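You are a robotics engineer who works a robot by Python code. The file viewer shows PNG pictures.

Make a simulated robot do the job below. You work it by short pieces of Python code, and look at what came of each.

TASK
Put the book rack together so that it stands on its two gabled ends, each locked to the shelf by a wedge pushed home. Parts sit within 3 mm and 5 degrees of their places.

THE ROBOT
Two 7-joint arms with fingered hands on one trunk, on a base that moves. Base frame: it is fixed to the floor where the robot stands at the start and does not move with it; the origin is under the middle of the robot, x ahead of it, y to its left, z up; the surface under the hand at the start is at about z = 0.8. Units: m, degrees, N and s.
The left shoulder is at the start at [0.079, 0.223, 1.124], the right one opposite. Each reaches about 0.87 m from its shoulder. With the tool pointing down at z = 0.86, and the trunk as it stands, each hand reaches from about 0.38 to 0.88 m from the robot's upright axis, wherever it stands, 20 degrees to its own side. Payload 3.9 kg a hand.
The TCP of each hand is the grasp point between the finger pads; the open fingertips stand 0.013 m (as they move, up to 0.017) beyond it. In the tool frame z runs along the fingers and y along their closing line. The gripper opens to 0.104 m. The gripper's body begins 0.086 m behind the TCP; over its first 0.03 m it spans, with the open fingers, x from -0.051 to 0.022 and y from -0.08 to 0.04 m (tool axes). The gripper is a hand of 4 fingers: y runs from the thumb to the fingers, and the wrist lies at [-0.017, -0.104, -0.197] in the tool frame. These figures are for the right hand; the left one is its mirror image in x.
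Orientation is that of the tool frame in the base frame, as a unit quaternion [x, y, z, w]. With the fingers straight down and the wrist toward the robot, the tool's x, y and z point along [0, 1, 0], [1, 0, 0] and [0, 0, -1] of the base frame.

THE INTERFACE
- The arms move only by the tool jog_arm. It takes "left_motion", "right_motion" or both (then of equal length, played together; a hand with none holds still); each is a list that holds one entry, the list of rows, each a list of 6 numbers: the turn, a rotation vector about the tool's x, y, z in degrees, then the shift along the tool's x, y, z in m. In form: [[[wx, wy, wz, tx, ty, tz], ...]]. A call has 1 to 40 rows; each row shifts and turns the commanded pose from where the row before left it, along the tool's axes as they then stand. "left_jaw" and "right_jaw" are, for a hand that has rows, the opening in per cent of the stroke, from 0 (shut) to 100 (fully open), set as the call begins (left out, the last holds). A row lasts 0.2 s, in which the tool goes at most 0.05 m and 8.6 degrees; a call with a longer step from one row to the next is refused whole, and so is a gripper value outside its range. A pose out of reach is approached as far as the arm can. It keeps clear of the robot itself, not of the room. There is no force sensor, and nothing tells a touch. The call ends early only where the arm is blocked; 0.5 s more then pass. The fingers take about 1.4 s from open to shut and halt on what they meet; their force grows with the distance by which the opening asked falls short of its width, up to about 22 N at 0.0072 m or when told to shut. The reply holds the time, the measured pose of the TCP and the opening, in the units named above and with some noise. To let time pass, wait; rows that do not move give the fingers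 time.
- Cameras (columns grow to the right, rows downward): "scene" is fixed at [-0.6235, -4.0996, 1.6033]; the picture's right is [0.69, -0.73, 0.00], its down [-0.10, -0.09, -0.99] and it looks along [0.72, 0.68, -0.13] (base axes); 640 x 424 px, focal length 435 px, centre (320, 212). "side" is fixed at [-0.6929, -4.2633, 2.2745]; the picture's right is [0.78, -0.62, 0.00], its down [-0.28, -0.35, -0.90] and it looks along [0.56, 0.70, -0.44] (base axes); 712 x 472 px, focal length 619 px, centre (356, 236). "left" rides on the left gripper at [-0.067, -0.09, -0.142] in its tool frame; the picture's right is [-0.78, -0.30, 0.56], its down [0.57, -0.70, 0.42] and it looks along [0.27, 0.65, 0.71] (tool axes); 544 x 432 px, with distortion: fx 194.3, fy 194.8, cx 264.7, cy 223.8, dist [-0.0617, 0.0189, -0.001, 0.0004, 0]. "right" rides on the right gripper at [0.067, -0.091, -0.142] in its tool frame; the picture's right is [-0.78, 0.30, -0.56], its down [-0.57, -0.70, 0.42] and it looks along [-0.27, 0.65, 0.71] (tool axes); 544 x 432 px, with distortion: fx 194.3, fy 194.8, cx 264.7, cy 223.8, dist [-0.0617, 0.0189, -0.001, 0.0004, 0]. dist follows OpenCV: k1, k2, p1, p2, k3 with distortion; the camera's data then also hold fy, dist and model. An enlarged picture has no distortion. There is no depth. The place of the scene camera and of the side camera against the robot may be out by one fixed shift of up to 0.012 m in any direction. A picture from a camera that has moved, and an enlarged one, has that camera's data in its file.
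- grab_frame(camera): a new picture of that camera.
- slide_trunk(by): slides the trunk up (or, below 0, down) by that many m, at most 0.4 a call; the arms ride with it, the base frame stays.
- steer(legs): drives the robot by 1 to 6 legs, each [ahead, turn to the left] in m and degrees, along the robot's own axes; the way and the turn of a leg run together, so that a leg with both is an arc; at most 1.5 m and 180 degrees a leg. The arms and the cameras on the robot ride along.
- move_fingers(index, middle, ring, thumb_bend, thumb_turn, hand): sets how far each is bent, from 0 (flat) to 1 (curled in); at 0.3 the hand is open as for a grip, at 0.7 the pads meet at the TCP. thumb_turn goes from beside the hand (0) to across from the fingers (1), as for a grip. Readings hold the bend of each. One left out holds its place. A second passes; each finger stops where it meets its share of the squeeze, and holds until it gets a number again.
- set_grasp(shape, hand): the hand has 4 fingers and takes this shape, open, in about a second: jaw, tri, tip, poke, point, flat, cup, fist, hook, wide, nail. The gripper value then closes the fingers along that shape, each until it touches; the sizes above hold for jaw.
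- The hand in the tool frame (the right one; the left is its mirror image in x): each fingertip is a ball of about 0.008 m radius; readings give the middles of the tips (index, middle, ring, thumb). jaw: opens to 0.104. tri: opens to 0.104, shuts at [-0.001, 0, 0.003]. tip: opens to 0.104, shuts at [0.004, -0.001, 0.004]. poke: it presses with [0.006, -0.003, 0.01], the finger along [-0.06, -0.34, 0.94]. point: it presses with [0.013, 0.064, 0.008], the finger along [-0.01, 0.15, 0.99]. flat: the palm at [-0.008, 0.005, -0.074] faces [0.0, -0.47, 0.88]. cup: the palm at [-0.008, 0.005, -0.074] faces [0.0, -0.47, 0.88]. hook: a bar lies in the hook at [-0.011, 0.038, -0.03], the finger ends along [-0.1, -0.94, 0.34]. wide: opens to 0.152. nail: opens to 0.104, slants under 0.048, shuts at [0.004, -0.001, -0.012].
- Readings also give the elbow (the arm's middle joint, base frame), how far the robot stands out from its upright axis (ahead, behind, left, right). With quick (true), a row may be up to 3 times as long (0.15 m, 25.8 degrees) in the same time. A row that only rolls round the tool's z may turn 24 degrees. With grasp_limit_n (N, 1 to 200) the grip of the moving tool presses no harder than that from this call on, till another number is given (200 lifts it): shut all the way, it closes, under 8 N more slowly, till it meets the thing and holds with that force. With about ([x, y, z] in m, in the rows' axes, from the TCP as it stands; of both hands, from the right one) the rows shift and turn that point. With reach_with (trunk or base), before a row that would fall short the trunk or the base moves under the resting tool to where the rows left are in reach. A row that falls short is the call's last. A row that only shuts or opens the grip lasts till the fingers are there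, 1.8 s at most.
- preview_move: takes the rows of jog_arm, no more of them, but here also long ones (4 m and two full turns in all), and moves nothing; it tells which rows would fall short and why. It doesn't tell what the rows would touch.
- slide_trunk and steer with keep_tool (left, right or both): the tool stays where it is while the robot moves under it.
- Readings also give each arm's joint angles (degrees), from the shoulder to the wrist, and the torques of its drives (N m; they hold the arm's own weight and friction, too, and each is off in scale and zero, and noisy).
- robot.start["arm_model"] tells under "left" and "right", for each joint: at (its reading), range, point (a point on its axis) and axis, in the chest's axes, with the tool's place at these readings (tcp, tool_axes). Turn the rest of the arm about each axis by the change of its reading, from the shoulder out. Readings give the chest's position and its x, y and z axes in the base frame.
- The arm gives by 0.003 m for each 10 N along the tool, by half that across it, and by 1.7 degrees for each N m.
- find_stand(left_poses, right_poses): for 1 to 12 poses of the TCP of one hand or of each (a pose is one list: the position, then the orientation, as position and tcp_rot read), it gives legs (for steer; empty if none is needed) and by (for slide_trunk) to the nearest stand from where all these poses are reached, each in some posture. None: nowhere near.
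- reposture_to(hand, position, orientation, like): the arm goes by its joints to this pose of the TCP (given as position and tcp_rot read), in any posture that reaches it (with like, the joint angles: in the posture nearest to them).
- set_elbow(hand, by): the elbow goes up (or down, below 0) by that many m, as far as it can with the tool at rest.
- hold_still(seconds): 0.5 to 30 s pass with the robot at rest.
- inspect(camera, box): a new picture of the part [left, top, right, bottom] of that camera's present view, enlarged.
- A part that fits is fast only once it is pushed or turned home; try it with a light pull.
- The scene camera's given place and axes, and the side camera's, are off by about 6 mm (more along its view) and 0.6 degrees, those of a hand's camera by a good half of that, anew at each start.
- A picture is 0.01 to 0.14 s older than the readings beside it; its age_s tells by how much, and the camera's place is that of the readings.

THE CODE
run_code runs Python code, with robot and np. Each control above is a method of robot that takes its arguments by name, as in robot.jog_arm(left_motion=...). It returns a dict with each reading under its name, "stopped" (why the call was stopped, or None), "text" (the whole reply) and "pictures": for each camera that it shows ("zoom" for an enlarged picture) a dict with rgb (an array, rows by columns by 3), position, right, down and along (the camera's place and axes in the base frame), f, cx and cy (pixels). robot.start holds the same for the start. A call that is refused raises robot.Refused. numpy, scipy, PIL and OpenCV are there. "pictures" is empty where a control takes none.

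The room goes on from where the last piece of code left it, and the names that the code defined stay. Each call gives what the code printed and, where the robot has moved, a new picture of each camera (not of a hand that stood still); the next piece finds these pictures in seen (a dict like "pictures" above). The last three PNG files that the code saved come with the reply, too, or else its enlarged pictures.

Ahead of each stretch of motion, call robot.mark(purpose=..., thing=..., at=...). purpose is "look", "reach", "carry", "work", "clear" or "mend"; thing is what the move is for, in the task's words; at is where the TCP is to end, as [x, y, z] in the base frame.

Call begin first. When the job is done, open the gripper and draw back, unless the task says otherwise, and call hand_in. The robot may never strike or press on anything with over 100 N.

Request:
begin()

```text
The code runs in /workdir/runs/start0.
clock: 0.0
left_position: [0.5398, 0.2774, 1.0026]
left_tcp_rot: [0.707, 0.707, -0.001, 0.0]
left_gripper_width: 0.1036
left_shape: jaw
left_bend: [0.3, 0.3, 0.3, 0.3, 0.98]
left_fingertips: [[-0.0123, 0.0587, 0.0033], [0.0115, 0.06, 0.0041], [0.0354, 0.0593, 0.0003], [0.0002, -0.0595, 0.0011]]
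left_joint angles: [25.4, 43.6, -2.2, 127.7, 40.4, -105.4, 33.3]
left_joint torques: [12.73, 7.98, 4.21, 5.58, -0.89, 0.82, 0.07]
left_elbow: [0.2154, 0.4095, 0.9494]
right_position: [0.4962, -0.0942, 1.0467]
right_tcp_rot: [0.707, 0.707, 0.0, 0.0]
right_gripper_width: 0.1037
right_shape: jaw
right_bend: [0.3, 0.3, 0.3, 0.3, 0.98]
right_fingertips: [[0.0122, 0.0586, 0.0031], [-0.0112, 0.0597, 0.0046], [-0.035, 0.0591, 0.0001], [-0.0006, -0.0603, 0.0009]]
right_joint angles: [71.4, 65.4, -41.6, 117.3, -112.1, 94.0, -118.6]
right_joint torques: [13.13, 5.12, 8.29, -1.37, 0.09, -0.46, 0.04]
right_elbow: [0.2941, -0.4273, 1.1534]
trunk travel left (down, up): [-0.575, 0.365]
robot x, y, heading: [0.0016, -0.0022, 0.1]
stands out: [0.617, 0.235, 0.488, 0.498]
chest position: [-0.0003, -0.0004, 1.1212]
chest axes: [[1.0, 0.0, -0.0002], [0.0, 1.0, 0.0], [0.0002, 0.0, 1.0]]
at 0 s; pictures: scene, right, left, side
```

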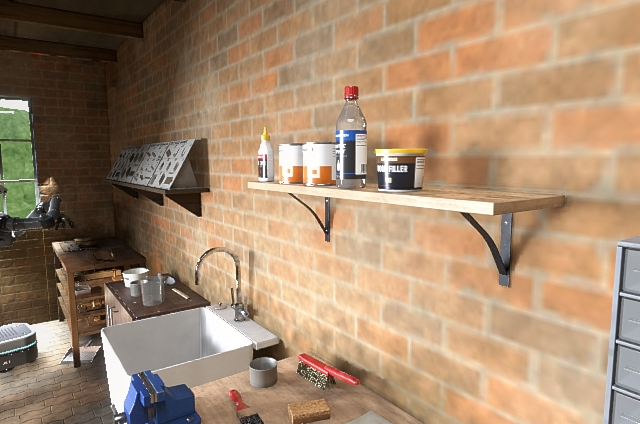

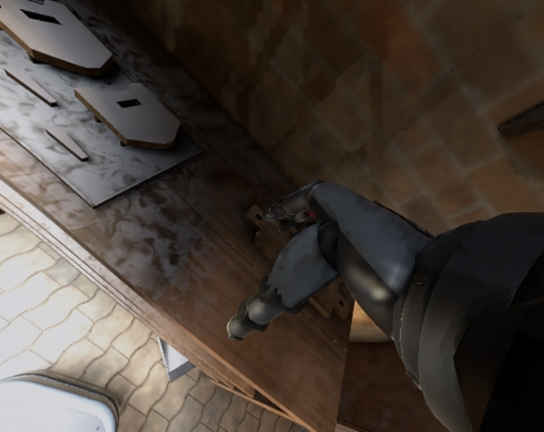

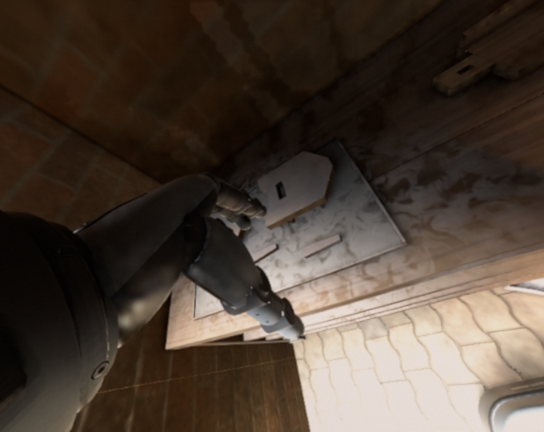

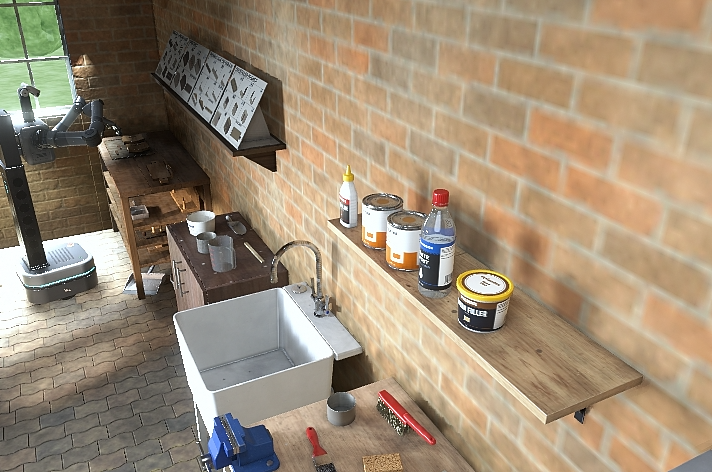

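```python
import numpy as np, cv2
from PIL import Image
print(robot.start.keys())
for k,v in robot.start['pictures'].items():
    print(k, {a:(b if a!='rgb' else b.shape) for a,b in v.items()})
print(robot.start['arm_model'])
r=robot.inspect(camera='side', box=[85,110,215,210]); Image.fromarray(r['pictures']['zoom']['rgb']).save('a.png'); print(r['text'])
r=robot.inspect(camera='side', box=[145,20,285,160]); Image.fromarray(r['pictures']['zoom']['rgb']).save('b.png')
r=robot.inspect(camera='scene', box=[100,125,210,205]); Image.fromarray(r['pictures']['zoom']['rgb']).save('c.png')
```

```text
dict_keys(['stopped', 'text', 'clock', 'left_position', 'left_tcp_rot', 'left_gripper_width', 'left_shape', 'left_bend', 'left_fingertips', 'left_joint angles', 'left_joint torques', 'left_elbow', 'right_position', 'right_tcp_rot', 'right_gripper_width', 'right_shape', 'right_bend', 'right_fingertips', 'right_joint angles', 'right_joint torques', 'right_elbow', 'trunk travel left (down, up)', 'robot x, y, heading', 'stands out', 'chest position', 'chest axes', 'pictures', 'arm_model'])
scene {'position': array([-0.6235, -4.0996,  1.6033]), 'right': array([ 0.6885, -0.7252,  0.    ]), 'down': array([-0.0951, -0.0903, -0.9914]), 'along': array([ 0.719 ,  0.6825, -0.1312]), 'f': 435.2, 'cx': 320.0, 'cy': 212.0, 'age_s': 0.046, 'rgb': (424, 640, 3)}
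right {'position': array([ 0.4045, -0.0255,  1.1887]), 'right': array([ 0.2962, -0.776 ,  0.5569]), 'down': array([-0.7011, -0.5726, -0.4249]), 'along': array([ 0.6487, -0.2646, -0.7135]), 'f': 194.3, 'cx': 264.7, 'cy': 223.8, 'fy': 194.8, 'dist': array([-0.0617,  0.0189, -0.001 ,  0.0004,  0.    ]), 'model': 'radial', 'age_s': 0.048, 'rgb': (432, 544, 3)}
left {'position': array([0.4478, 0.2094, 1.146 ]), 'right': array([-0.2955, -0.7751, -0.5585]), 'down': array([-0.7013,  0.5729, -0.4241]), 'along': array([ 0.6487,  0.2663, -0.7129]), 'f': 194.3, 'cx': 264.7, 'cy': 223.8, 'fy': 194.8, 'dist': array([-0.0617,  0.0189, -0.001 ,  0.0004,  0.    ]), 'model': 'radial', 'age_s': 0.018, 'rgb': (432, 544, 3)}
side {'position': array([-0.6929, -4.2633,  2.2745]), 'right': array([ 0.7827, -0.6224,  0.    ]), 'down': array([-0.2765, -0.3477, -0.8959]), 'along': array([ 0.5576,  0.7012, -0.4443]), 'f': 618.7, 'cx': 356.0, 'cy': 236.0, 'age_s': 0.047, 'rgb': (472, 712, 3)}
{'left': {'at': [25.4, 43.65, -2.18, 127.74, 40.38, -105.39, 33.32], 'range': [[-66.0, 170.0], [-23.0, 147.0], [-147.0, 147.0], [2.0, 144.0], [-164.0, 164.0], [-115.0, 115.0], [-172.0, 172.0]], 'point': [[0.0698, 0.1535, 0.0001], [0.0786, 0.2224, 0.002], [0.1119, 0.2801, -0.0536], [0.2168, 0.41, -0.1719], [0.2953, 0.3651, -0.104], [0.4345, 0.294, 0.0778], [0.4676, 0.294, 0.0339]], 'axis': [[0.0001, -0.9553, -0.2956], [0.9033, -0.1268, 0.4099], [-0.3841, -0.6647, 0.6409], [0.1568, -0.731, -0.6642], [-0.4844, 0.5291, -0.6967], [-0.4383, -0.836, -0.3302], [-0.6014, -0.0003, 0.7989]], 'slides': [False, False, False, False, False, False, False], 'tcp': [0.5389, 0.2772, -0.1188], 'tool_axes': [[-0.0007, 1.0, -0.0002], [1.0, 0.0007, -0.0005], [-0.0005, -0.0002, -1.0]]}, 'right': {'at': [71.43, 65.43, -41.63, 117.3, -112.12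, 94.01, -118.6], 'range': [[-66.0, 170.0], [-23.0, 147.0], [-147.0, 147.0], [2.0, 144.0], [-164.0, 164.0], [-115.0, 115.0], [-172.0, 172.0]], 'point': [[0.0698, -0.1536, 0.0001], [0.0893, -0.2189, 0.0135], [0.144, -0.2862, 0.015], [0.2929, -0.4257, 0.0304], [0.3563, -0.3427, 0.0737], [0.3918, -0.1103, 0.1207], [0.4249, -0.1103, 0.0768]], 'axis': [[-0.0001, -0.9553, 0.2955], [-0.3183, -0.2801, -0.9057], [0.6313, -0.7753, 0.0179], [-0.3171, -0.237, 0.9183], [0.3393, 0.8758, 0.3433], [-0.701, 0.4788, -0.5286], [0.602, 0.0, -0.7985]], 'slides': [False, False, False, False, False, False, False], 'tcp': [0.4963, -0.0935, -0.0758], 'tool_axes': [[0.0, 1.0, 0.0], [1.0, 0.0, 0.0002], [0.0002, 0.0, -1.0]]}}
4.72 times; it has an f, cx and cy of its own
at 0 s; pictures: a.png, b.png, c.png
```

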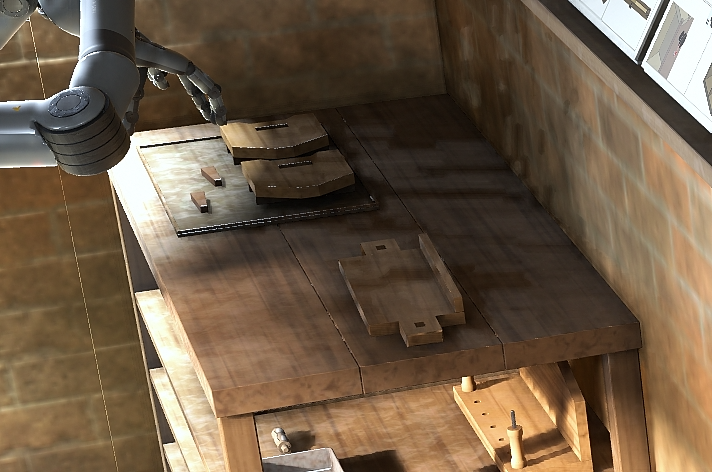

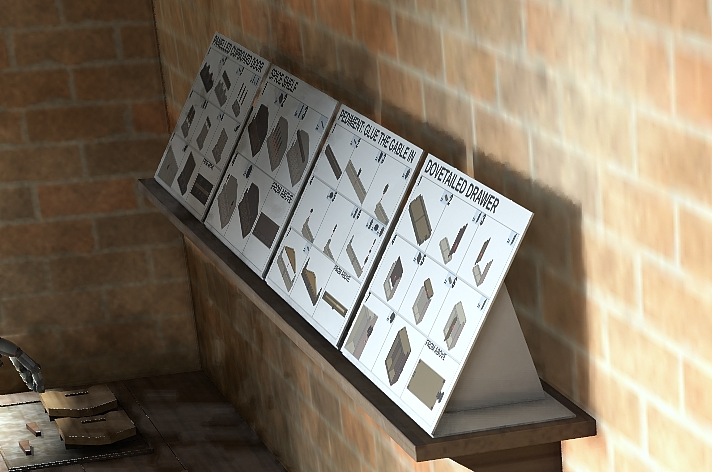

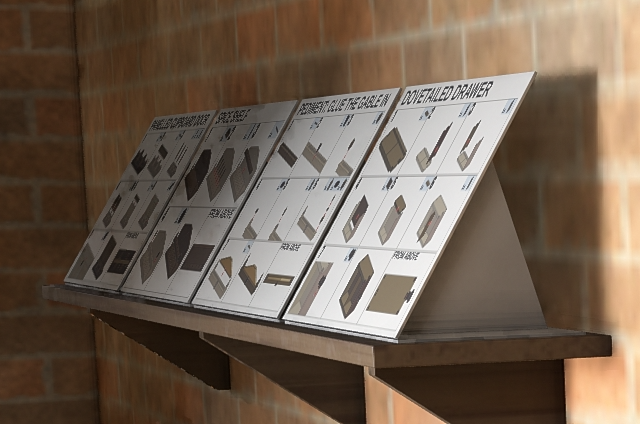

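```python
def zoom(cam, box, name, gain=None, gamma=None):
    r=robot.inspect(camera=cam, box=list(box)); p=r['pictures']['zoom']
    im=p['rgb'].astype(float)/255
    if gamma: im=im**gamma
    if gain: im=im*gain
    Image.fromarray((np.clip(im,0,1)*255).astype(np.uint8)).save(name)
    print(name, r['text'].split('\n')[0], p['rgb'].shape, p['f'],p['cx'],p['cy'])
    return p
zs1=zoom('side',[105,122,165,162],'a.png',gamma=0.7)
zs2=zoom('side',[130,147,190,187],'b.png',gamma=0.7)
zc1=zoom('scene',[45,230,125,283],'c.png',gamma=0.7)
```

```text
a.png 11.80 times; it has an f, cx and cy of its own (472, 712, 3) 7300.7 2963.8 1345.2
b.png 11.80 times; it has an f, cx and cy of its own (472, 712, 3) 7300.7 2668.8 1050.2
c.png 8.00 times; it has an f, cx and cy of its own (424, 640, 3) 3481.5 2200.0 -144.0
at 0 s; pictures: a.png, b.png, c.png
```

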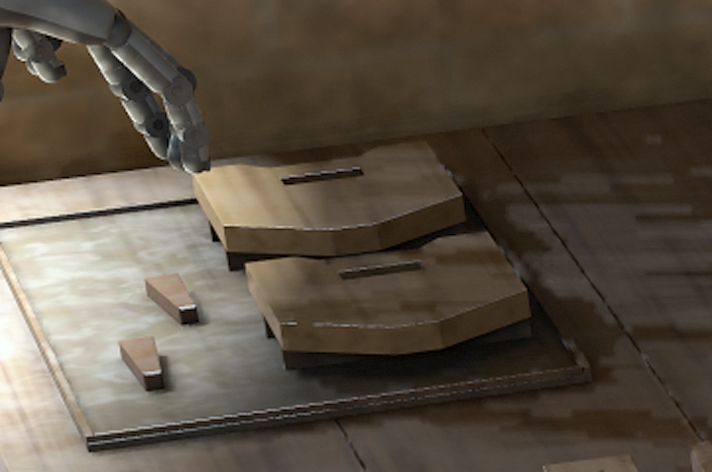

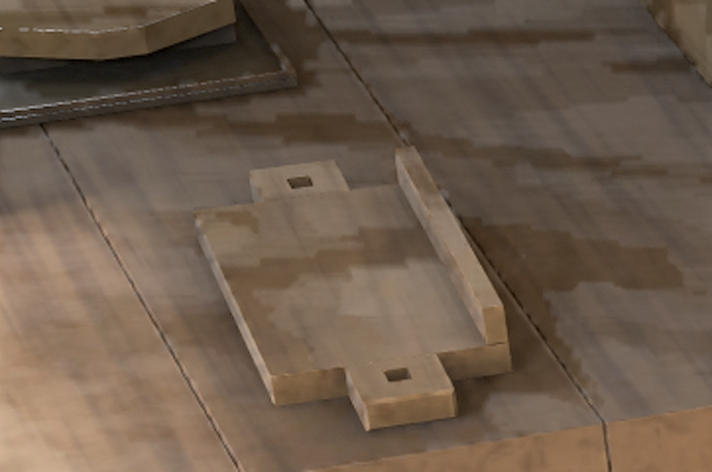

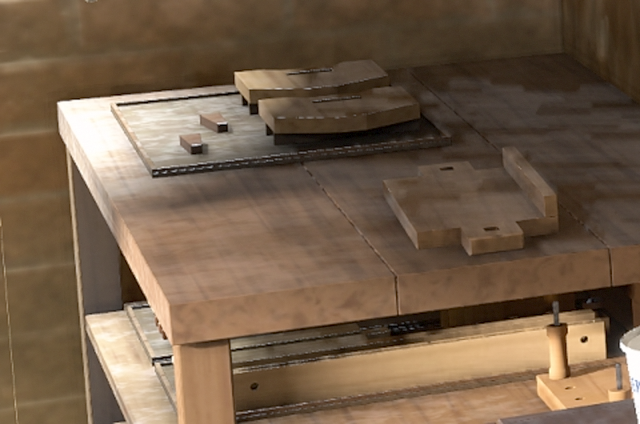

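```python
zr1=zoom('right',[0,0,230,215],'a.png',gamma=0.6)
zl1=zoom('left',[190,120,420,320],'b.png',gamma=0.6)
zl2=zoom('left',[400,0,544,130],'c.png',gamma=0.5)
```

```text
a.png 1.93 times; it has an f, cx and cy of its own (435, 544, 3) 375.3 569.7 452.1
b.png 2.09 times; it has an f, cx and cy of its own (435, 544, 3) 406.2 182.5 225.2
c.png 3.18 times; it has an f, cx and cy of its own (435, 544, 3) 618.0 -394.4 742.0
at 0 s; pictures: a.png, b.png, c.png
```

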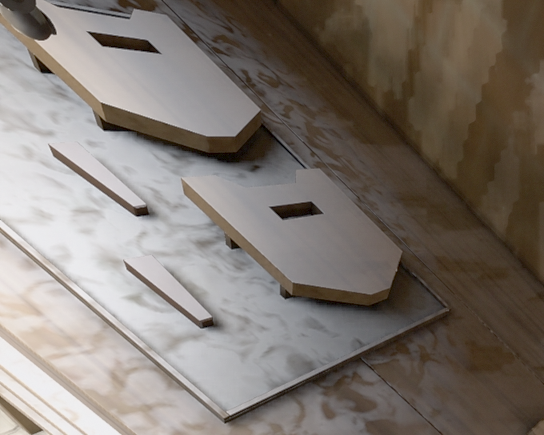

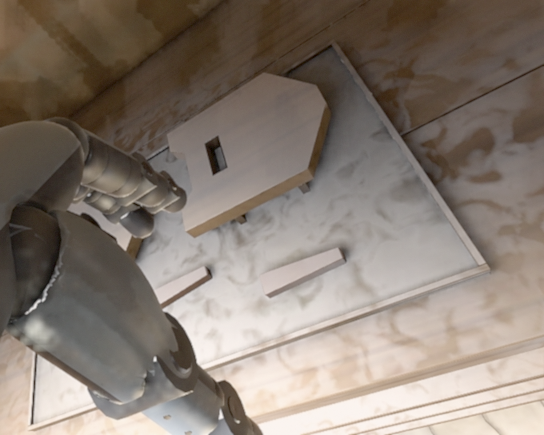

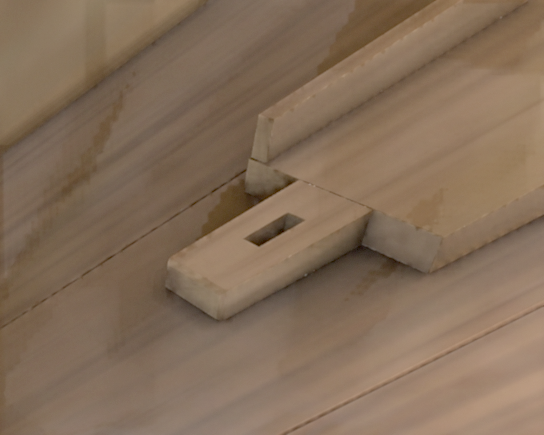

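```python
from scipy.spatial.transform import Rotation as Rot
from PIL import ImageDraw
def Rm(p): return np.stack([p['right'],p['down'],p['along']],1)
def proj(p,X):
    X=np.atleast_2d(np.array(X,float)); c=(X-p['position'])@Rm(p)
    x=c[:,0]/c[:,2]; y=c[:,1]/c[:,2]
    if p.get('dist') is not None and np.any(p['dist']):
        k1,k2,p1,p2,k3=p['dist']; r2=x*x+y*y; q=1+k1*r2+k2*r2**2+k3*r2**3
        x,y=x*q+2*p1*x*y+p2*(r2+2*x*x), y*q+p1*(r2+2*y*y)+2*p2*x*y
    return np.stack([p['f']*x+p['cx'],p.get('fy',p['f'])*y+p['cy']],1)
def ray(p,uv):
    x=(uv[0]-p['cx'])/p['f']; y=(uv[1]-p['cy'])/p.get('fy',p['f'])
    if p.get('dist') is not None and np.any(p['dist']):
        x,y=cv2.undistortPointsIter(np.array([[[x,y]]],float),np.eye(3),np.array(p['dist']),None,None,(3,100,1e-9))[0,0]
    d=Rm(p)@np.array([x,y,1.]); return d/np.linalg.norm(d)
def onz(p,uv,z):
    d=ray(p,uv); return p['position']+d*(z-p['position'][2])/d[2]
def tri(obs):
    A=np.zeros((3,3)); b=np.zeros(3)
    for p,uv in obs:
        d=ray(p,uv); M=np.eye(3)-np.outer(d,d); A+=M; b+=M@p['position']
    X=np.linalg.solve(A,b)
    res=[np.linalg.norm(np.cross(X-p['position'],ray(p,uv))) for p,uv in obs]
    return X,np.array(res)
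def show(p,name,gamma=0.7,scale=2,pts=None,lines=None,crop=None,grid=True):
    im=(p['rgb'].astype(float)/255)**gamma
    im=im/max(np.percentile(im,99.8),1e-3)
    im=Image.fromarray((np.clip(im,0,1)*255).astype(np.uint8))
    x0=y0=0
    if crop is not None: im=im.crop(crop); x0,y0=crop[:2]
    im=im.resize((int(im.width*scale),int(im.height*scale)),Image.BICUBIC)
    d=ImageDraw.Draw(im)
    f=lambda uv:((uv[0]-x0)*scale,(uv[1]-y0)*scale)
    if lines is not None:
        for L in lines:
            col=(0,255,0)
            if isinstance(L,tuple): L,col=L
            uv=proj(p,L); d.line([f(q) for q in uv],fill=col,width=1)
    if pts is not None:
        for q in proj(p,pts):
            a,b=f(q); d.ellipse([a-2,b-2,a+2,b+2],outline=(255,0,0))
    im.save(name)
def Z(cam,box):
    return robot.inspect(camera=cam, box=[float(b) for b in box])['pictures']['zoom']
np.set_printoptions(precision=4,suppress=True,linewidth=160)
S0={}
S0['rB']=Z('right',[65,70,195,170]); show(S0['rB'],'a.png')
S0['lB']=Z('left',[240,135,360,235]); show(S0['lB'],'b.png')
S0['rA']=Z('right',[0,0,125,100]); show(S0['rA'],'c.png')
for k,p in S0.items(): print(k,{a:(b if a!='rgb' else b.shape) for a,b in p.items()})
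```

```text
rB {'position': array([ 0.4045, -0.0255,  1.1887]), 'right': array([ 0.2962, -0.776 ,  0.5569]), 'down': array([-0.7011, -0.5726, -0.4249]), 'along': array([ 0.6487, -0.2646, -0.7135]), 'f': 756.6, 'cx': 818.6, 'cy': 636.3, 'age_s': 0.048, 'rgb': (435, 544, 3)}
lB {'position': array([0.4478, 0.2094, 1.146 ]), 'right': array([-0.2955, -0.7751, -0.5585]), 'down': array([-0.7013,  0.5729, -0.4241]), 'along': array([ 0.6487,  0.2663, -0.7129]), 'f': 829.4, 'cx': 117.1, 'cy': 386.5, 'age_s': 0.018, 'rgb': (435, 544, 3)}
rA {'position': array([ 0.4045, -0.0255,  1.1887]), 'right': array([ 0.2962, -0.776 ,  0.5569]), 'down': array([-0.7011, -0.5726, -0.4249]), 'along': array([ 0.6487, -0.2646, -0.7135]), 'f': 800.2, 'cx': 1139.1, 'cy': 961.4, 'age_s': 0.048, 'rgb': (435, 544, 3)}
at 0 s; pictures: a.png, b.png, c.png
```

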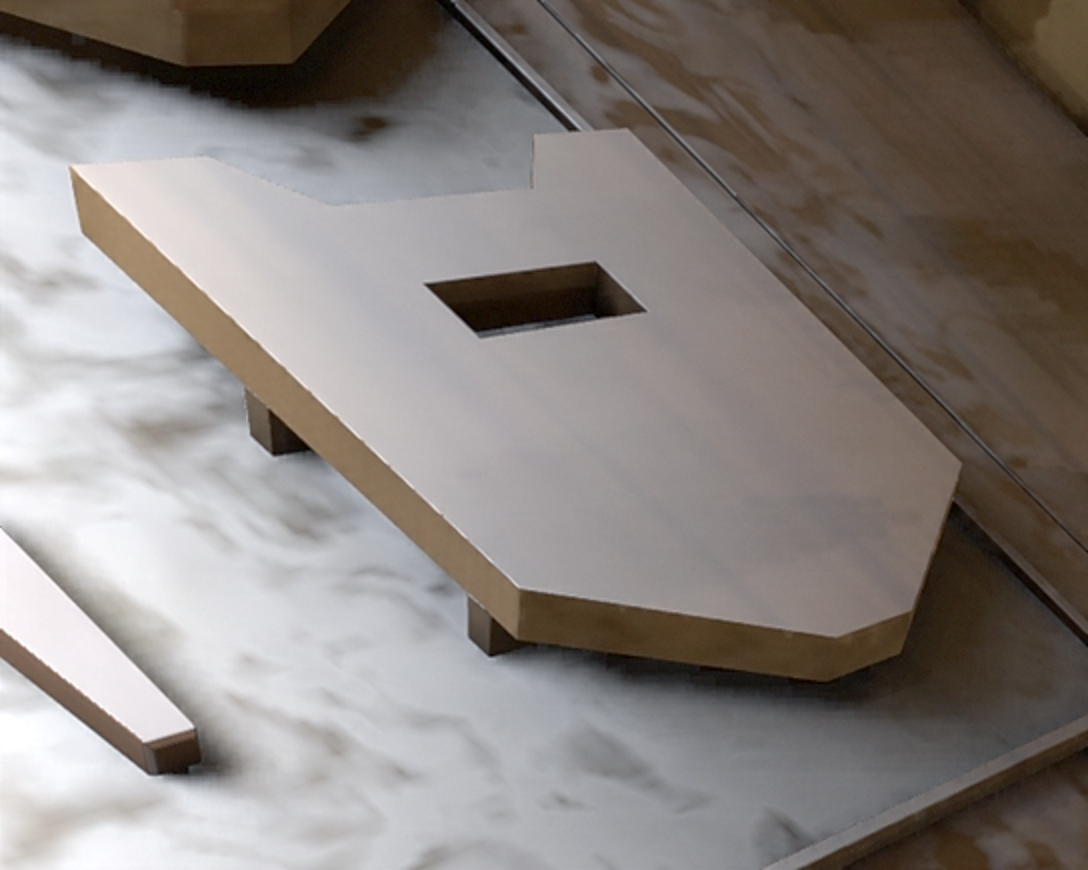

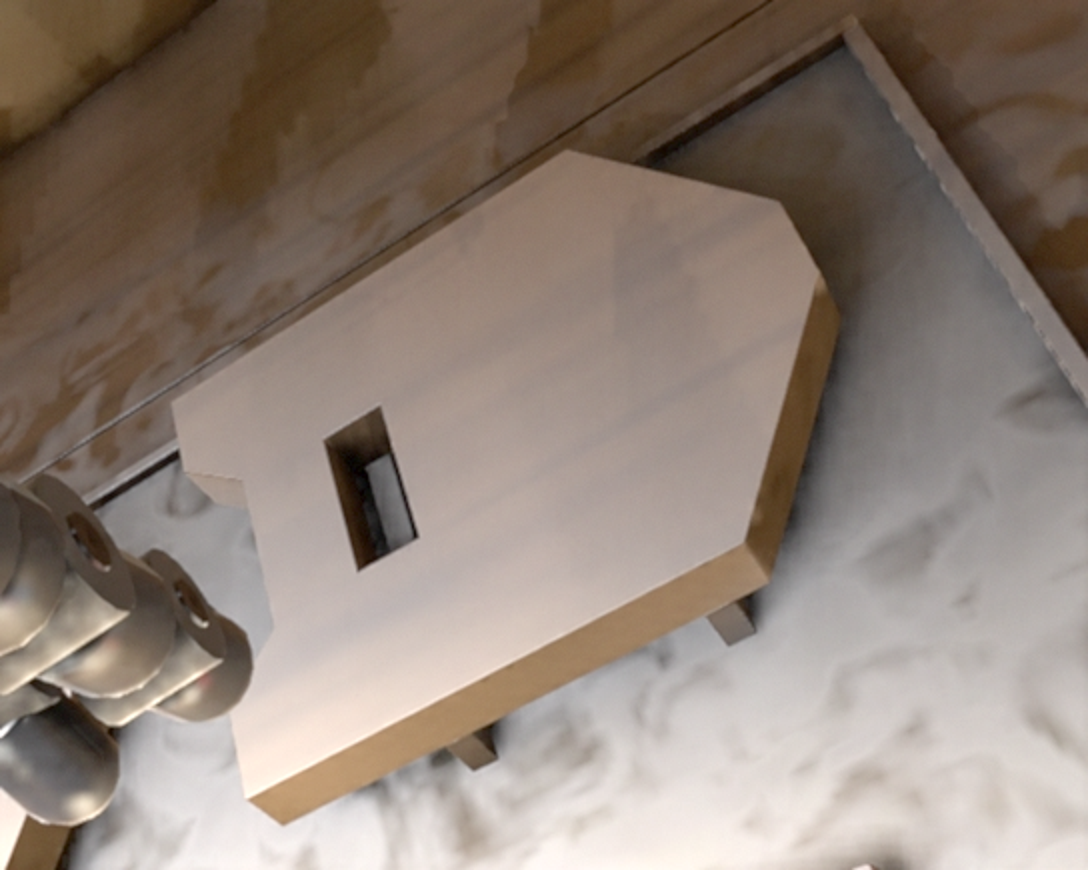

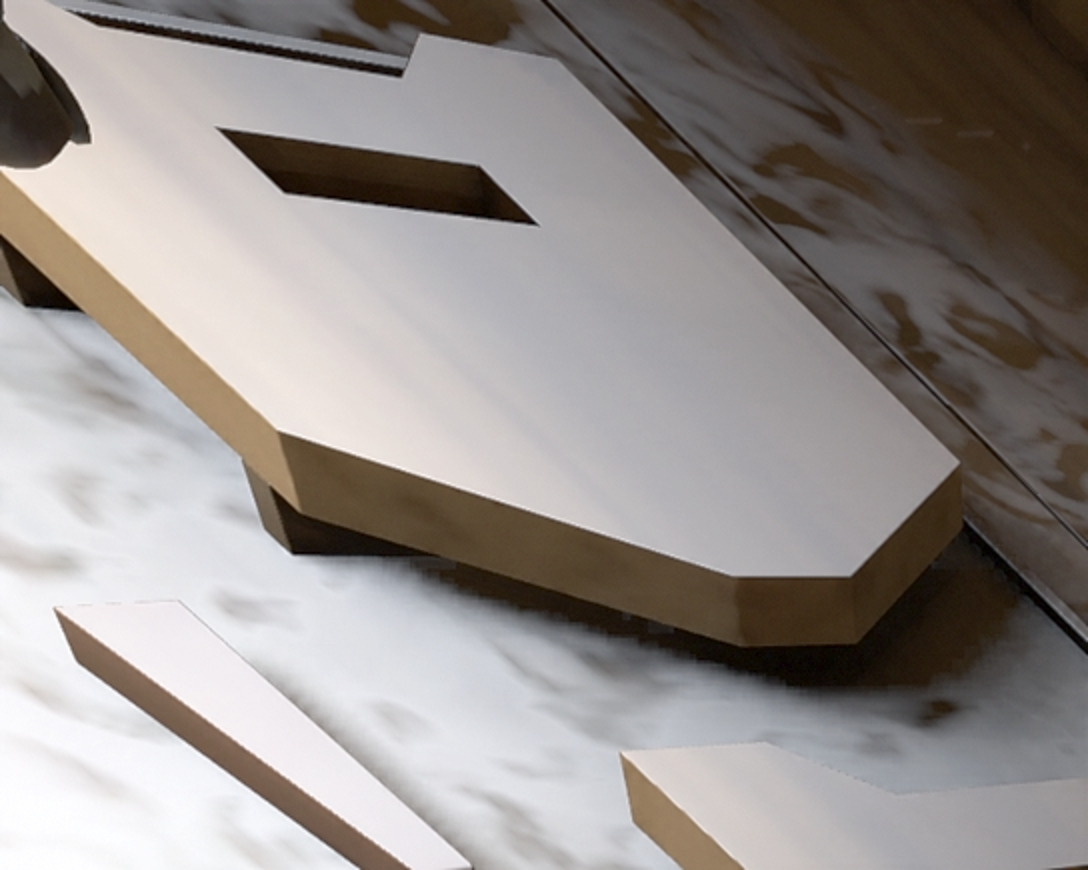

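```python
def h(uv): return (uv[0]/2,uv[1]/2)
corr={'foot_no':((70,166),(247,798)),'foot_fo':((627,128),(172,403)),'foot_fi':((535,134),(186,471)),'notch_f':((533,188),(243,480)),'notch_n':((331,206),(273,630)),
'sh_f':((962,464),(568,150)),'top_f':((913,611),(779,201)),'top_n':((835,638),(820,275)),'sh_n':((520,589),(746,543)),
'm_ff':((596,261),(324,440)),'m_ft':((647,312),(381,405)),'m_nt':((479,338),(418,538)),'m_nf':((425,284),(358,572)),
'b_foot':((82,232),(283,826)),'b_sh':((520,640),(769,581)),'b_top':((830,682),(840,318)),'bat1':((273,455),(474,770)),'bat2':((490,656),(730,645))}
PB={}
for k,(a,b) in corr.items():
    X,res=tri([(S0['rB'],h(a)),(S0['lB'],h(b))]); PB[k]=X; print(k,X,res)
S0['rW']=Z('right',[0,55,105,170]); show(S0['rW'],'a.png')
S0['lW']=Z('left',[245,205,355,290]); show(S0['lW'],'b.png')
S0['lS']=Z('left',[425,0,544,105]); show(S0['lS'],'c.png')
```

```text
foot_no [0.7198 0.3254 0.8319] [0.003 0.003]
foot_fo [0.8648 0.2952 0.8356] [0.0042 0.0042]
foot_fi [0.8349 0.3007 0.8356] [0.0039 0.0039]
notch_f [0.8166 0.2867 0.8344] [0.0038 0.0038]
notch_n [0.7628 0.2991 0.8321] [0.0033 0.0033]
sh_f [0.8356 0.1612 0.8382] [0.0039 0.0039]
top_f [0.7689 0.1335 0.8377] [0.0034 0.0034]
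top_n [0.7409 0.1391 0.8376] [0.0031 0.0031]
sh_n [0.6902 0.1899 0.8359] [0.0026 0.0026]
m_ff [0.807  0.2603 0.8356] [0.0037 0.0037]
m_ft [0.803  0.2417 0.836 ] [0.0038 0.0038]
m_nt [0.7545 0.2522 0.8346] [0.0035 0.0035]
m_nf [0.7587 0.2705 0.8341] [0.0033 0.0033]
b_foot [0.72   0.3258 0.814 ] [0.003 0.003]
b_sh [0.6914 0.1901 0.8175] [0.0028 0.0028]
b_top [0.7433 0.1387 0.8188] [0.0031 0.0031]
bat1 [0.7174 0.2781 0.7885] [0.0033 0.0033]
bat2 [0.7013 0.2055 0.7913] [0.003 0.003]
at 0 s; pictures: a.png, b.png, c.png
```

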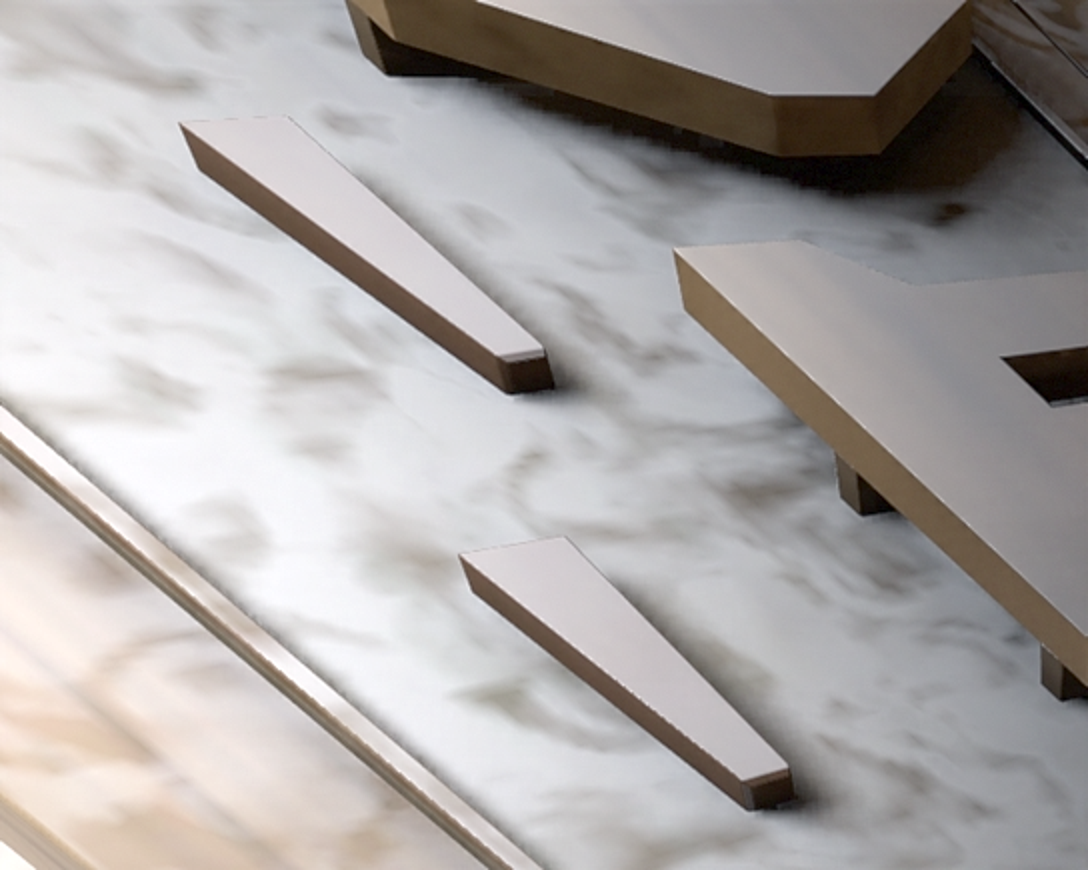

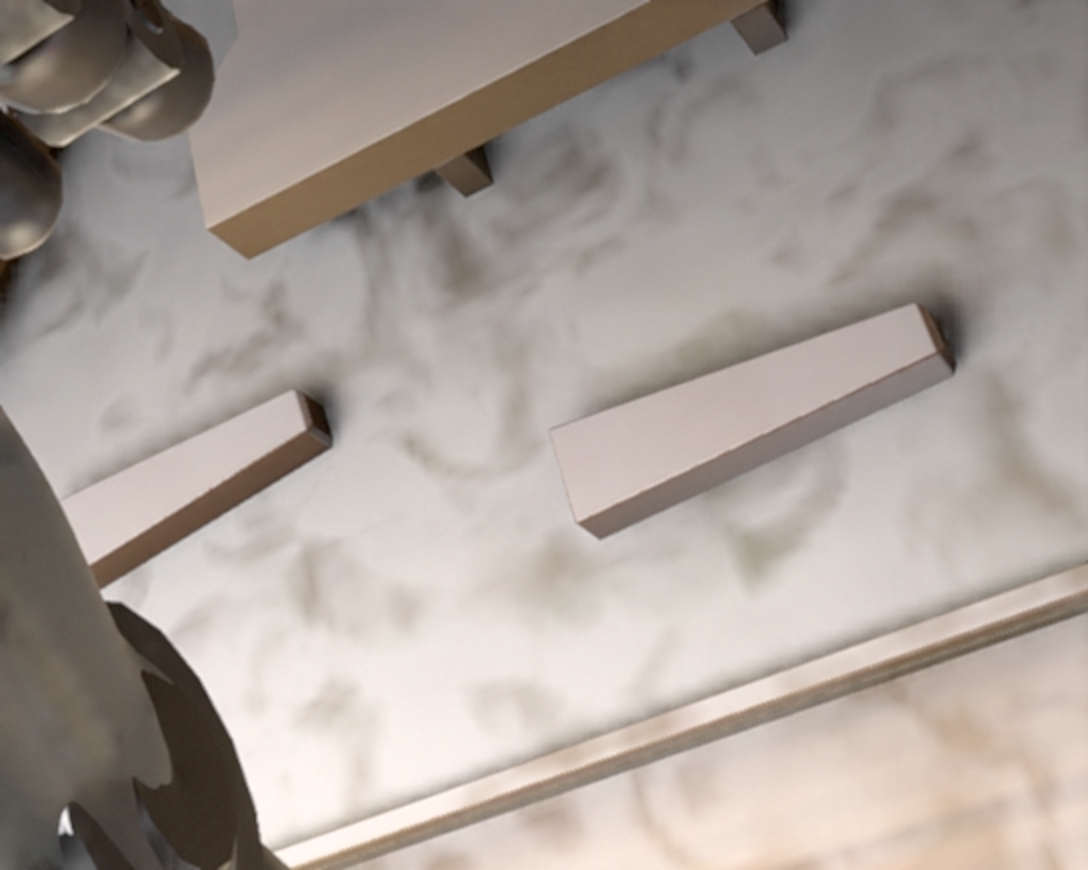

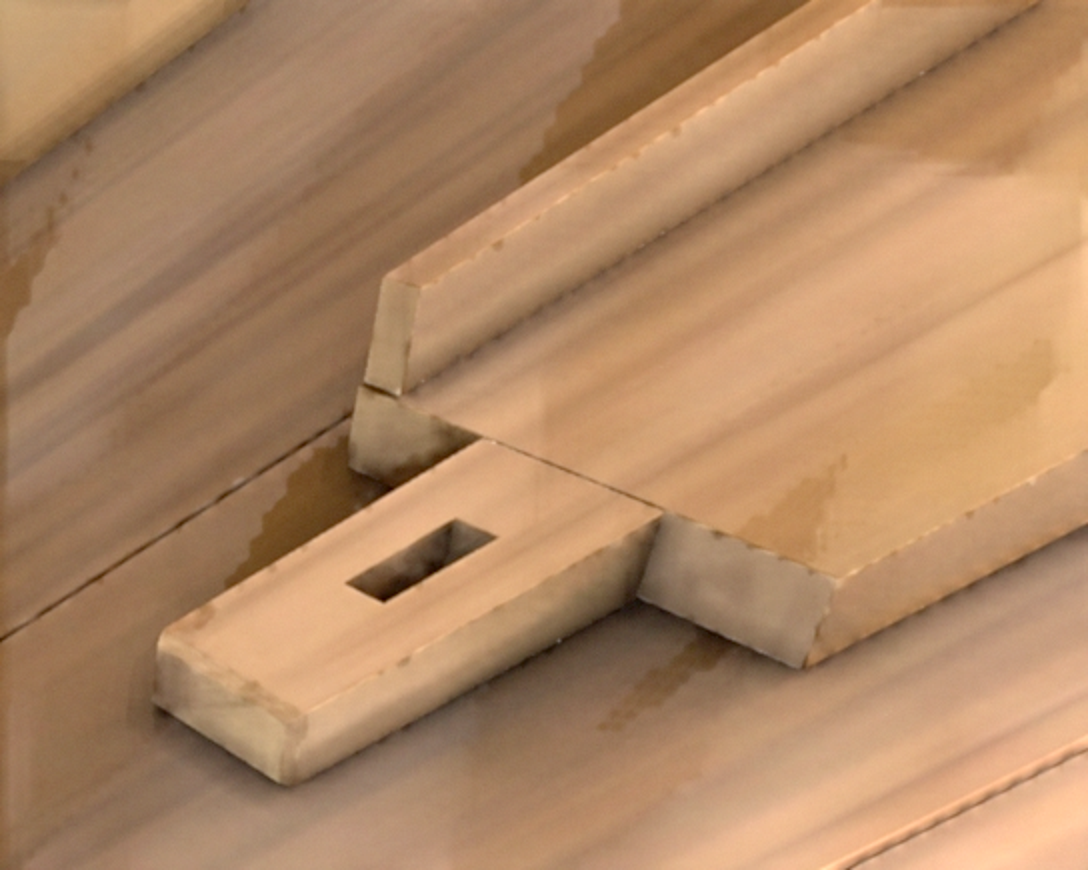

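```python
S0['rS']=Z('right',[230,185,370,330]); show(S0['rS'],'a.png',gamma=0.5)
S0['rS2']=Z('right',[300,265,370,325]); show(S0['rS2'],'b.png',gamma=0.5)
S0['sR']=Z('side',[0,60,240,320]); show(S0['sR'],'c.png',gamma=0.7,scale=1.6)
S0['rfull']=robot.start['pictures']['right']; S0['lfull']=robot.start['pictures']['left']
```

```text
at 0 s; pictures: a.png, b.png, c.png
```

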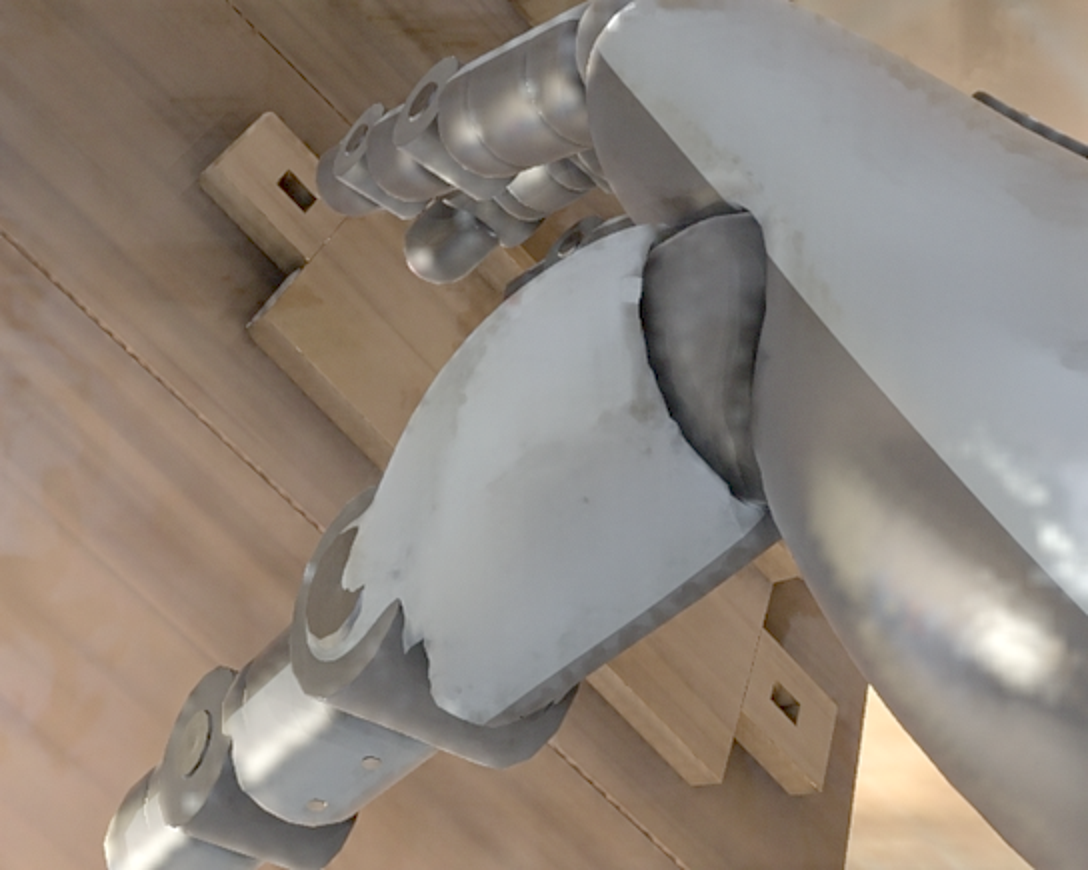

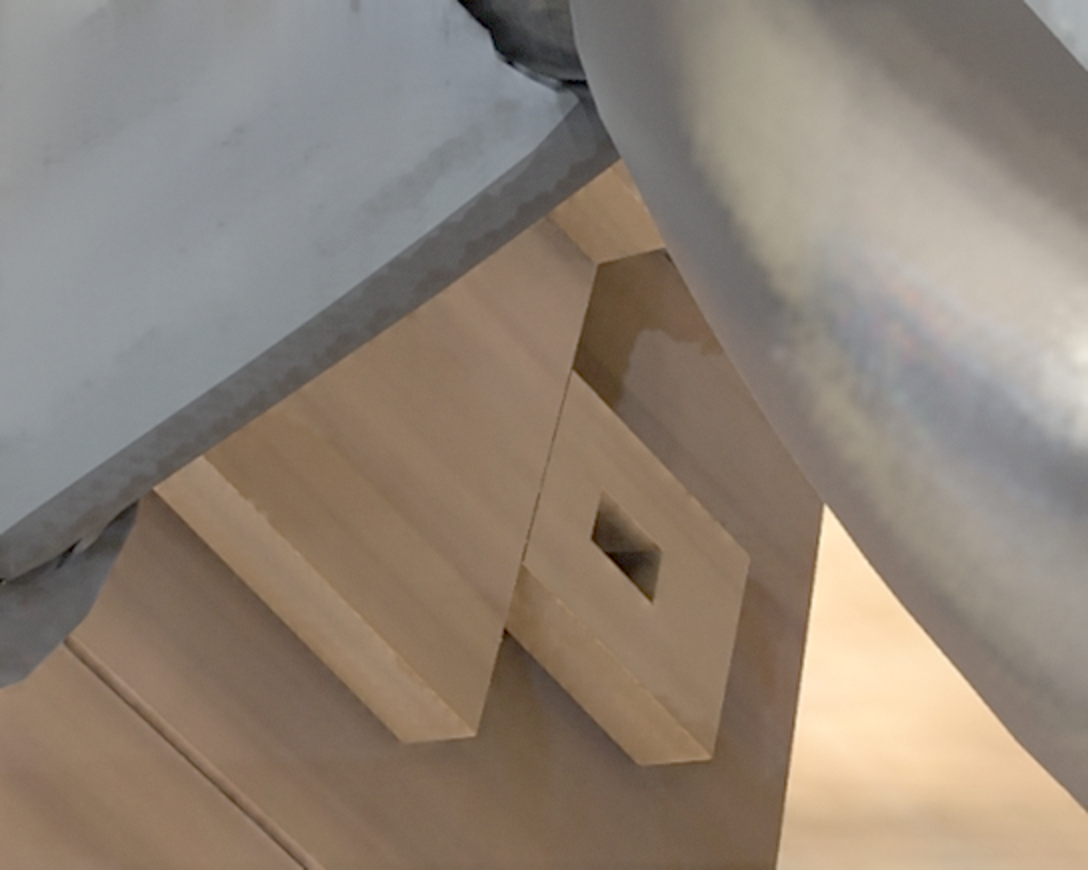

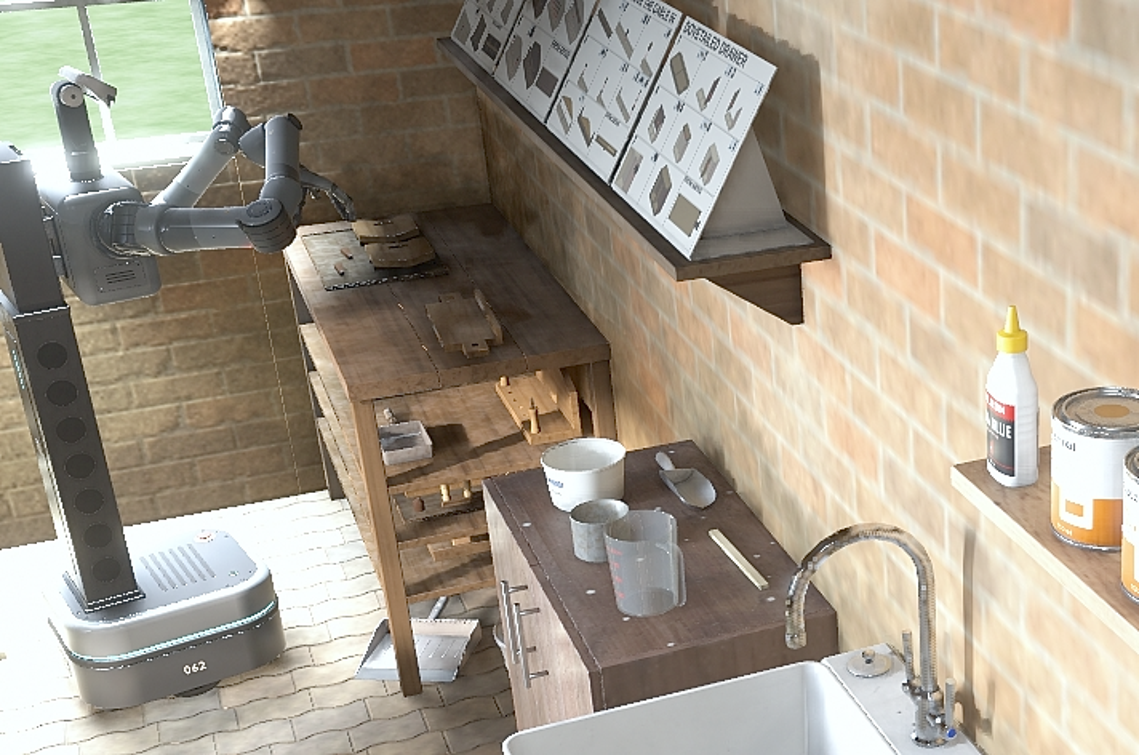

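```python
for nm,a,b in [('ten near shoulder',(662,512),(304,262)),('corner',(838,578),(248,327)),('hole a',(386,603),(277,183)),('hole b',(345,583),(290,169)),('hole c',(455,518),(317,198)),('hole d',(497,538),(304,213))]:
    print(nm,tri([(S0['lS'],h(a)),(S0['rS'],h(b))]))
zt=0.806
print('right view')
for nm,a in [('L corner',(248,327)),('L tenon near sh',(304,262)),('L tenon near tip',(199,180)),('L tenon far tip',(271,111)),('R corner',(722,782)),('R ten near tip',(821,792)),('R ten far tip',(837,707)),('R ten far sh',(763,628)),('R ten near sh',(742,708)),('R lip base',(773,583))]:
    print(nm,onz(S0['rS'],h(a),zt))
for nm,a in [('R corner',(476,737)),('tip near',(711,759)),('tip far',(749,560)),('sh far',(572,370)),('sh near',(523,565)),('lip base',(597,264)),('h1',(603,493)),('h2',(591,538)),('h3',(653,603)),('h4',(662,552))]:
    print(nm,onz(S0['rS2'],h(a),zt))
print('left view')
for nm,a in [('corner',(838,578)),('sh near',(662,512)),('sh far',(485,440)),('lip base',(401,396)),('far corner',(360,385)),('tip near',(308,714)),('tip far',(162,632)),('h1',(386,603)),('h2',(345,583)),('h3',(455,518)),('h4',(497,538))]:
    print(nm,onz(S0['lS'],h(a),zt))
print('wedge')
for nm,a,b in [('head near',(459,555),(577,522)),('head far',(566,536),(550,429)),('tip far',(788,768),(917,304)),('tip near',(742,781),(937,350)),('head near bottom',(472,591),(601,539)),('W2 tip far',(543,348),(296,390)),('W2 tip near',(497,356),(310,428))]:
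    print(nm,tri([(S0['rW'],h(a)),(S0['lW'],h(b))]))
for a in [(178,122),(289,116),(543,348),(497,356)]: print('W2',onz(S0['rW'],h(a),0.802))
print('A')
for nm,a in [('foot fo',(556,58)),('foot fi',(419,34)),('notch f',(402,77)),('sh f',(960,462)),('top f',(851,576)),('top n',(735,577)),('sh n',(277,430)),('m',(216,127)),('m',(479,165)),('m',(540,226)),('m',(283,192))]:
    print(nm,onz(S0['rA'],h(a),0.835))
print('B from right')
for k,(a,b) in corr.items(): print(k,onz(S0['rB'],h(a),0.835),onz(S0['lB'],h(b),0.835))
print('tray',tri([(S0['rfull'],(94,207)),(S0['lfull'],(407,244))]),tri([(S0['rfull'],(203,152)),(S0['lfull'],(339,140))]), onz(S0['lfull'],(194,318),0.795))
print('table',[onz(S0['lfull'],a,0.788) for a in [(165,349),(305,318),(540,240)]],[onz(S0['rfull'],a,0.788) for a in [(0,170),(120,290),(330,430),(352,305)]])
```

```text
ten near shoulder (array([ 0.7182, -0.157 ,  0.8226]), array([0.004, 0.004]))
corner (array([ 0.6753, -0.146 ,  0.8234]), array([0.0069, 0.0069]))
hole a (array([ 0.7469, -0.1307,  0.8205]), array([0.0029, 0.0029]))
hole b (array([ 0.7591, -0.1334,  0.8205]), array([0.0031, 0.0031]))
hole c (array([ 0.7531, -0.1505,  0.8221]), array([0.0031, 0.0031]))
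hole d (array([ 0.7413, -0.1479,  0.8217]), array([0.0032, 0.0032]))
right view
L corner [ 0.6793 -0.1505  0.806 ]
L tenon near sh [ 0.727  -0.1621  0.806 ]
L tenon near tip [ 0.7299 -0.1013  0.806 ]
L tenon far tip [ 0.792  -0.1159  0.806 ]
R corner [ 0.6201 -0.4521  0.806 ]
R ten near tip [ 0.6453 -0.5208  0.806 ]
R ten far tip [ 0.6938 -0.5323  0.806 ]
R ten far sh [ 0.7082 -0.4739  0.806 ]
R ten near sh [ 0.6601 -0.4621  0.806 ]
R lip base [ 0.7372 -0.4797  0.806 ]
R corner [ 0.6197 -0.452   0.806 ]
tip near [ 0.6452 -0.521   0.806 ]
tip far [ 0.6934 -0.5326  0.806 ]
sh far [ 0.7081 -0.4734  0.806 ]
sh near [ 0.6589 -0.462   0.806 ]
lip base [ 0.7373 -0.4797  0.806 ]
h1 [ 0.6856 -0.4849  0.806 ]
h2 [ 0.6742 -0.4819  0.806 ]
h3 [ 0.6694 -0.5018  0.806 ]
h4 [ 0.6817 -0.5041  0.806 ]
left view
corner [ 0.6967 -0.1698  0.806 ]
sh near [ 0.7375 -0.1789  0.806 ]
sh far [ 0.7872 -0.1909  0.806 ]
lip base [ 0.8167 -0.2     0.806 ]
far corner [ 0.8291 -0.202   0.806 ]
tip near [ 0.751  -0.1185  0.806 ]
tip far [ 0.8021 -0.13    0.806 ]
h1 [ 0.7643 -0.1479  0.806 ]
h2 [ 0.7774 -0.1509  0.806 ]
h3 [ 0.7729 -0.1709  0.806 ]
h4 [ 0.76   -0.1676  0.806 ]
wedge
head near (array([0.6213, 0.2867, 0.8093]), array([0.0019, 0.0019]))
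head far (array([0.6418, 0.2825, 0.8096]), array([0.002, 0.002]))
tip far (array([0.62  , 0.2098, 0.8122]), array([0.002, 0.002]))
tip near (array([0.61  , 0.2118, 0.8124]), array([0.002, 0.002]))
head near bottom (array([0.621 , 0.2864, 0.7986]), array([0.0018, 0.0018]))
W2 tip far (array([0.6857, 0.3298, 0.8088]), array([0.0025, 0.0025]))
W2 tip near (array([0.6749, 0.3302, 0.8093]), array([0.0023, 0.0023]))
W2 [0.6807 0.4109 0.802 ]
W2 [0.7017 0.4084 0.802 ]
W2 [0.6875 0.3349 0.802 ]
W2 [0.6772 0.3359 0.802 ]
A
foot fo [0.9006 0.5099 0.835 ]
foot fi [0.8706 0.515  0.835 ]
notch f [0.8525 0.5014 0.835 ]
sh f [0.8756 0.3791 0.835 ]
top f [0.8088 0.3517 0.835 ]
top n [0.7817 0.3567 0.835 ]
sh n [0.7298 0.4072 0.835 ]
m [0.795  0.4852 0.835 ]
m [0.8445 0.4756 0.835 ]
m [0.8407 0.4576 0.835 ]
m [0.7915 0.4676 0.835 ]
B from right
foot_no [0.7131 0.3204 0.835 ] [0.7211 0.325  0.835 ]
foot_fo [0.8589 0.2924 0.835 ] [0.8727 0.2966 0.835 ]
foot_fi [0.8295 0.2981 0.835 ] [0.8419 0.302  0.835 ]
notch_f [0.8102 0.2834 0.835 ] [0.8219 0.2875 0.835 ]
notch_n [0.7552 0.2943 0.835 ] [0.7646 0.2991 0.835 ]
sh_f [0.8334 0.1611 0.835 ] [0.8459 0.1604 0.835 ]
top_f [0.7668 0.1335 0.835 ] [0.7768 0.1324 0.835 ]
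top_n [0.7391 0.1393 0.835 ] [0.7477 0.1381 0.835 ]
sh_n [0.6877 0.1895 0.835 ] [0.6942 0.1897 0.835 ]
m_ff [0.8021 0.2583 0.835 ] [0.8134 0.2611 0.835 ]
m_ft [0.7984 0.24   0.835 ] [0.8099 0.2423 0.835 ]
m_nt [0.7492 0.2499 0.835 ] [0.7591 0.2526 0.835 ]
m_nf [0.7532 0.2677 0.835 ] [0.7625 0.2709 0.835 ]
b_foot [0.6987 0.3044 0.835 ] [0.7064 0.319  0.835 ]
b_sh [0.6746 0.1791 0.835 ] [0.6817 0.191  0.835 ]
b_top [0.7245 0.1306 0.835 ] [0.7326 0.1418 0.835 ]
bat1 [0.6773 0.2415 0.835 ] [0.686  0.2695 0.835 ]
bat2 [0.6653 0.1792 0.835 ] [0.6734 0.2059 0.835 ]
tray (array([0.5482, 0.1353, 0.8046]), array([0.001, 0.001])) (array([0.8315, 0.0786, 0.8051]), array([0.0007, 0.0007])) [0.6499 0.621  0.795 ]
table [array([0.6209, 0.7538, 0.788 ]), array([0.5309, 0.3419, 0.788 ]), array([0.4816, 0.0211, 0.788 ])] [array([0.5278, 0.266 , 0.788 ]), array([0.4578, 0.0156, 0.788 ]), array([ 0.3925, -0.5019,  0.788 ]), array([ 0.709, -0.568,  0.788])]
at 0 s; pictures: none, as the robot has not moved
```

```python
def T_of(r,hand):
    T=np.eye(4); T[:3,:3]=Rot.from_quat(r[hand+'_tcp_rot']).as_matrix(); T[:3,3]=r[hand+'_position']; return T
def ap(T,X): return np.array(X,float)@T[:3,:3].T+T[:3,3]
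def ballring(p,c,rad=0.008):
    d=c-p['position']; D=np.linalg.norm(d); d/=D
    a=np.cross(d,[0.3,0.5,0.8]); a/=np.linalg.norm(a); b=np.cross(d,a)
    t=np.linspace(0,2*np.pi,40)[:,None]
    return c+rad*(np.cos(t)*a+np.sin(t)*b)
r0=robot.start
out=[]
for hand,boxes in [('right',[[255,185,325,241],[205,290,275,346]]),('left',[[205,185,275,241],[255,290,325,346]])]:
    T=T_of(r0,hand); tips=ap(T,r0[hand+'_fingertips']); row=[]
    for i,b in enumerate(boxes):
        p=Z(hand,b); S0[hand[0]+'F%d'%i]=p
        show(p,'t.png',scale=1.3,gamma=0.55,lines=[ballring(p,c) for c in tips]); row.append(np.array(Image.open('t.png')))
    out.append(np.hstack(row))
Image.fromarray(np.vstack(out)).save('a.png')
import os; os.remove('t.png')
g=robot.grab_frame(camera='right'); print(g.keys(), g['text'])
for hand in ['left','right']:
    T=T_of(r0,hand); p=r0['pictures'][hand]; print((p['position']-T[:3,3])@T[:3,:3], T[:3,:3].T@Rm(p))
print(r0['left_tcp_rot'],r0['left_position'])
```

```text
dict_keys(['stopped', 'text', 'taken', 'pictures']) taken
[-0.0682 -0.0922 -0.1432] [[-0.7743  0.5735  0.2673]
 [-0.2947 -0.7007  0.6497]
 [ 0.56    0.4243  0.7116]]
[ 0.0687 -0.0917 -0.142 ] [[-0.776  -0.5726 -0.2646]
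 [ 0.2962 -0.7011  0.6487]
 [-0.5569  0.4249  0.7135]]
[0.707, 0.707, -0.001, 0.0] [0.5398, 0.2774, 1.0026]
at 0 s; pictures: a.png
```

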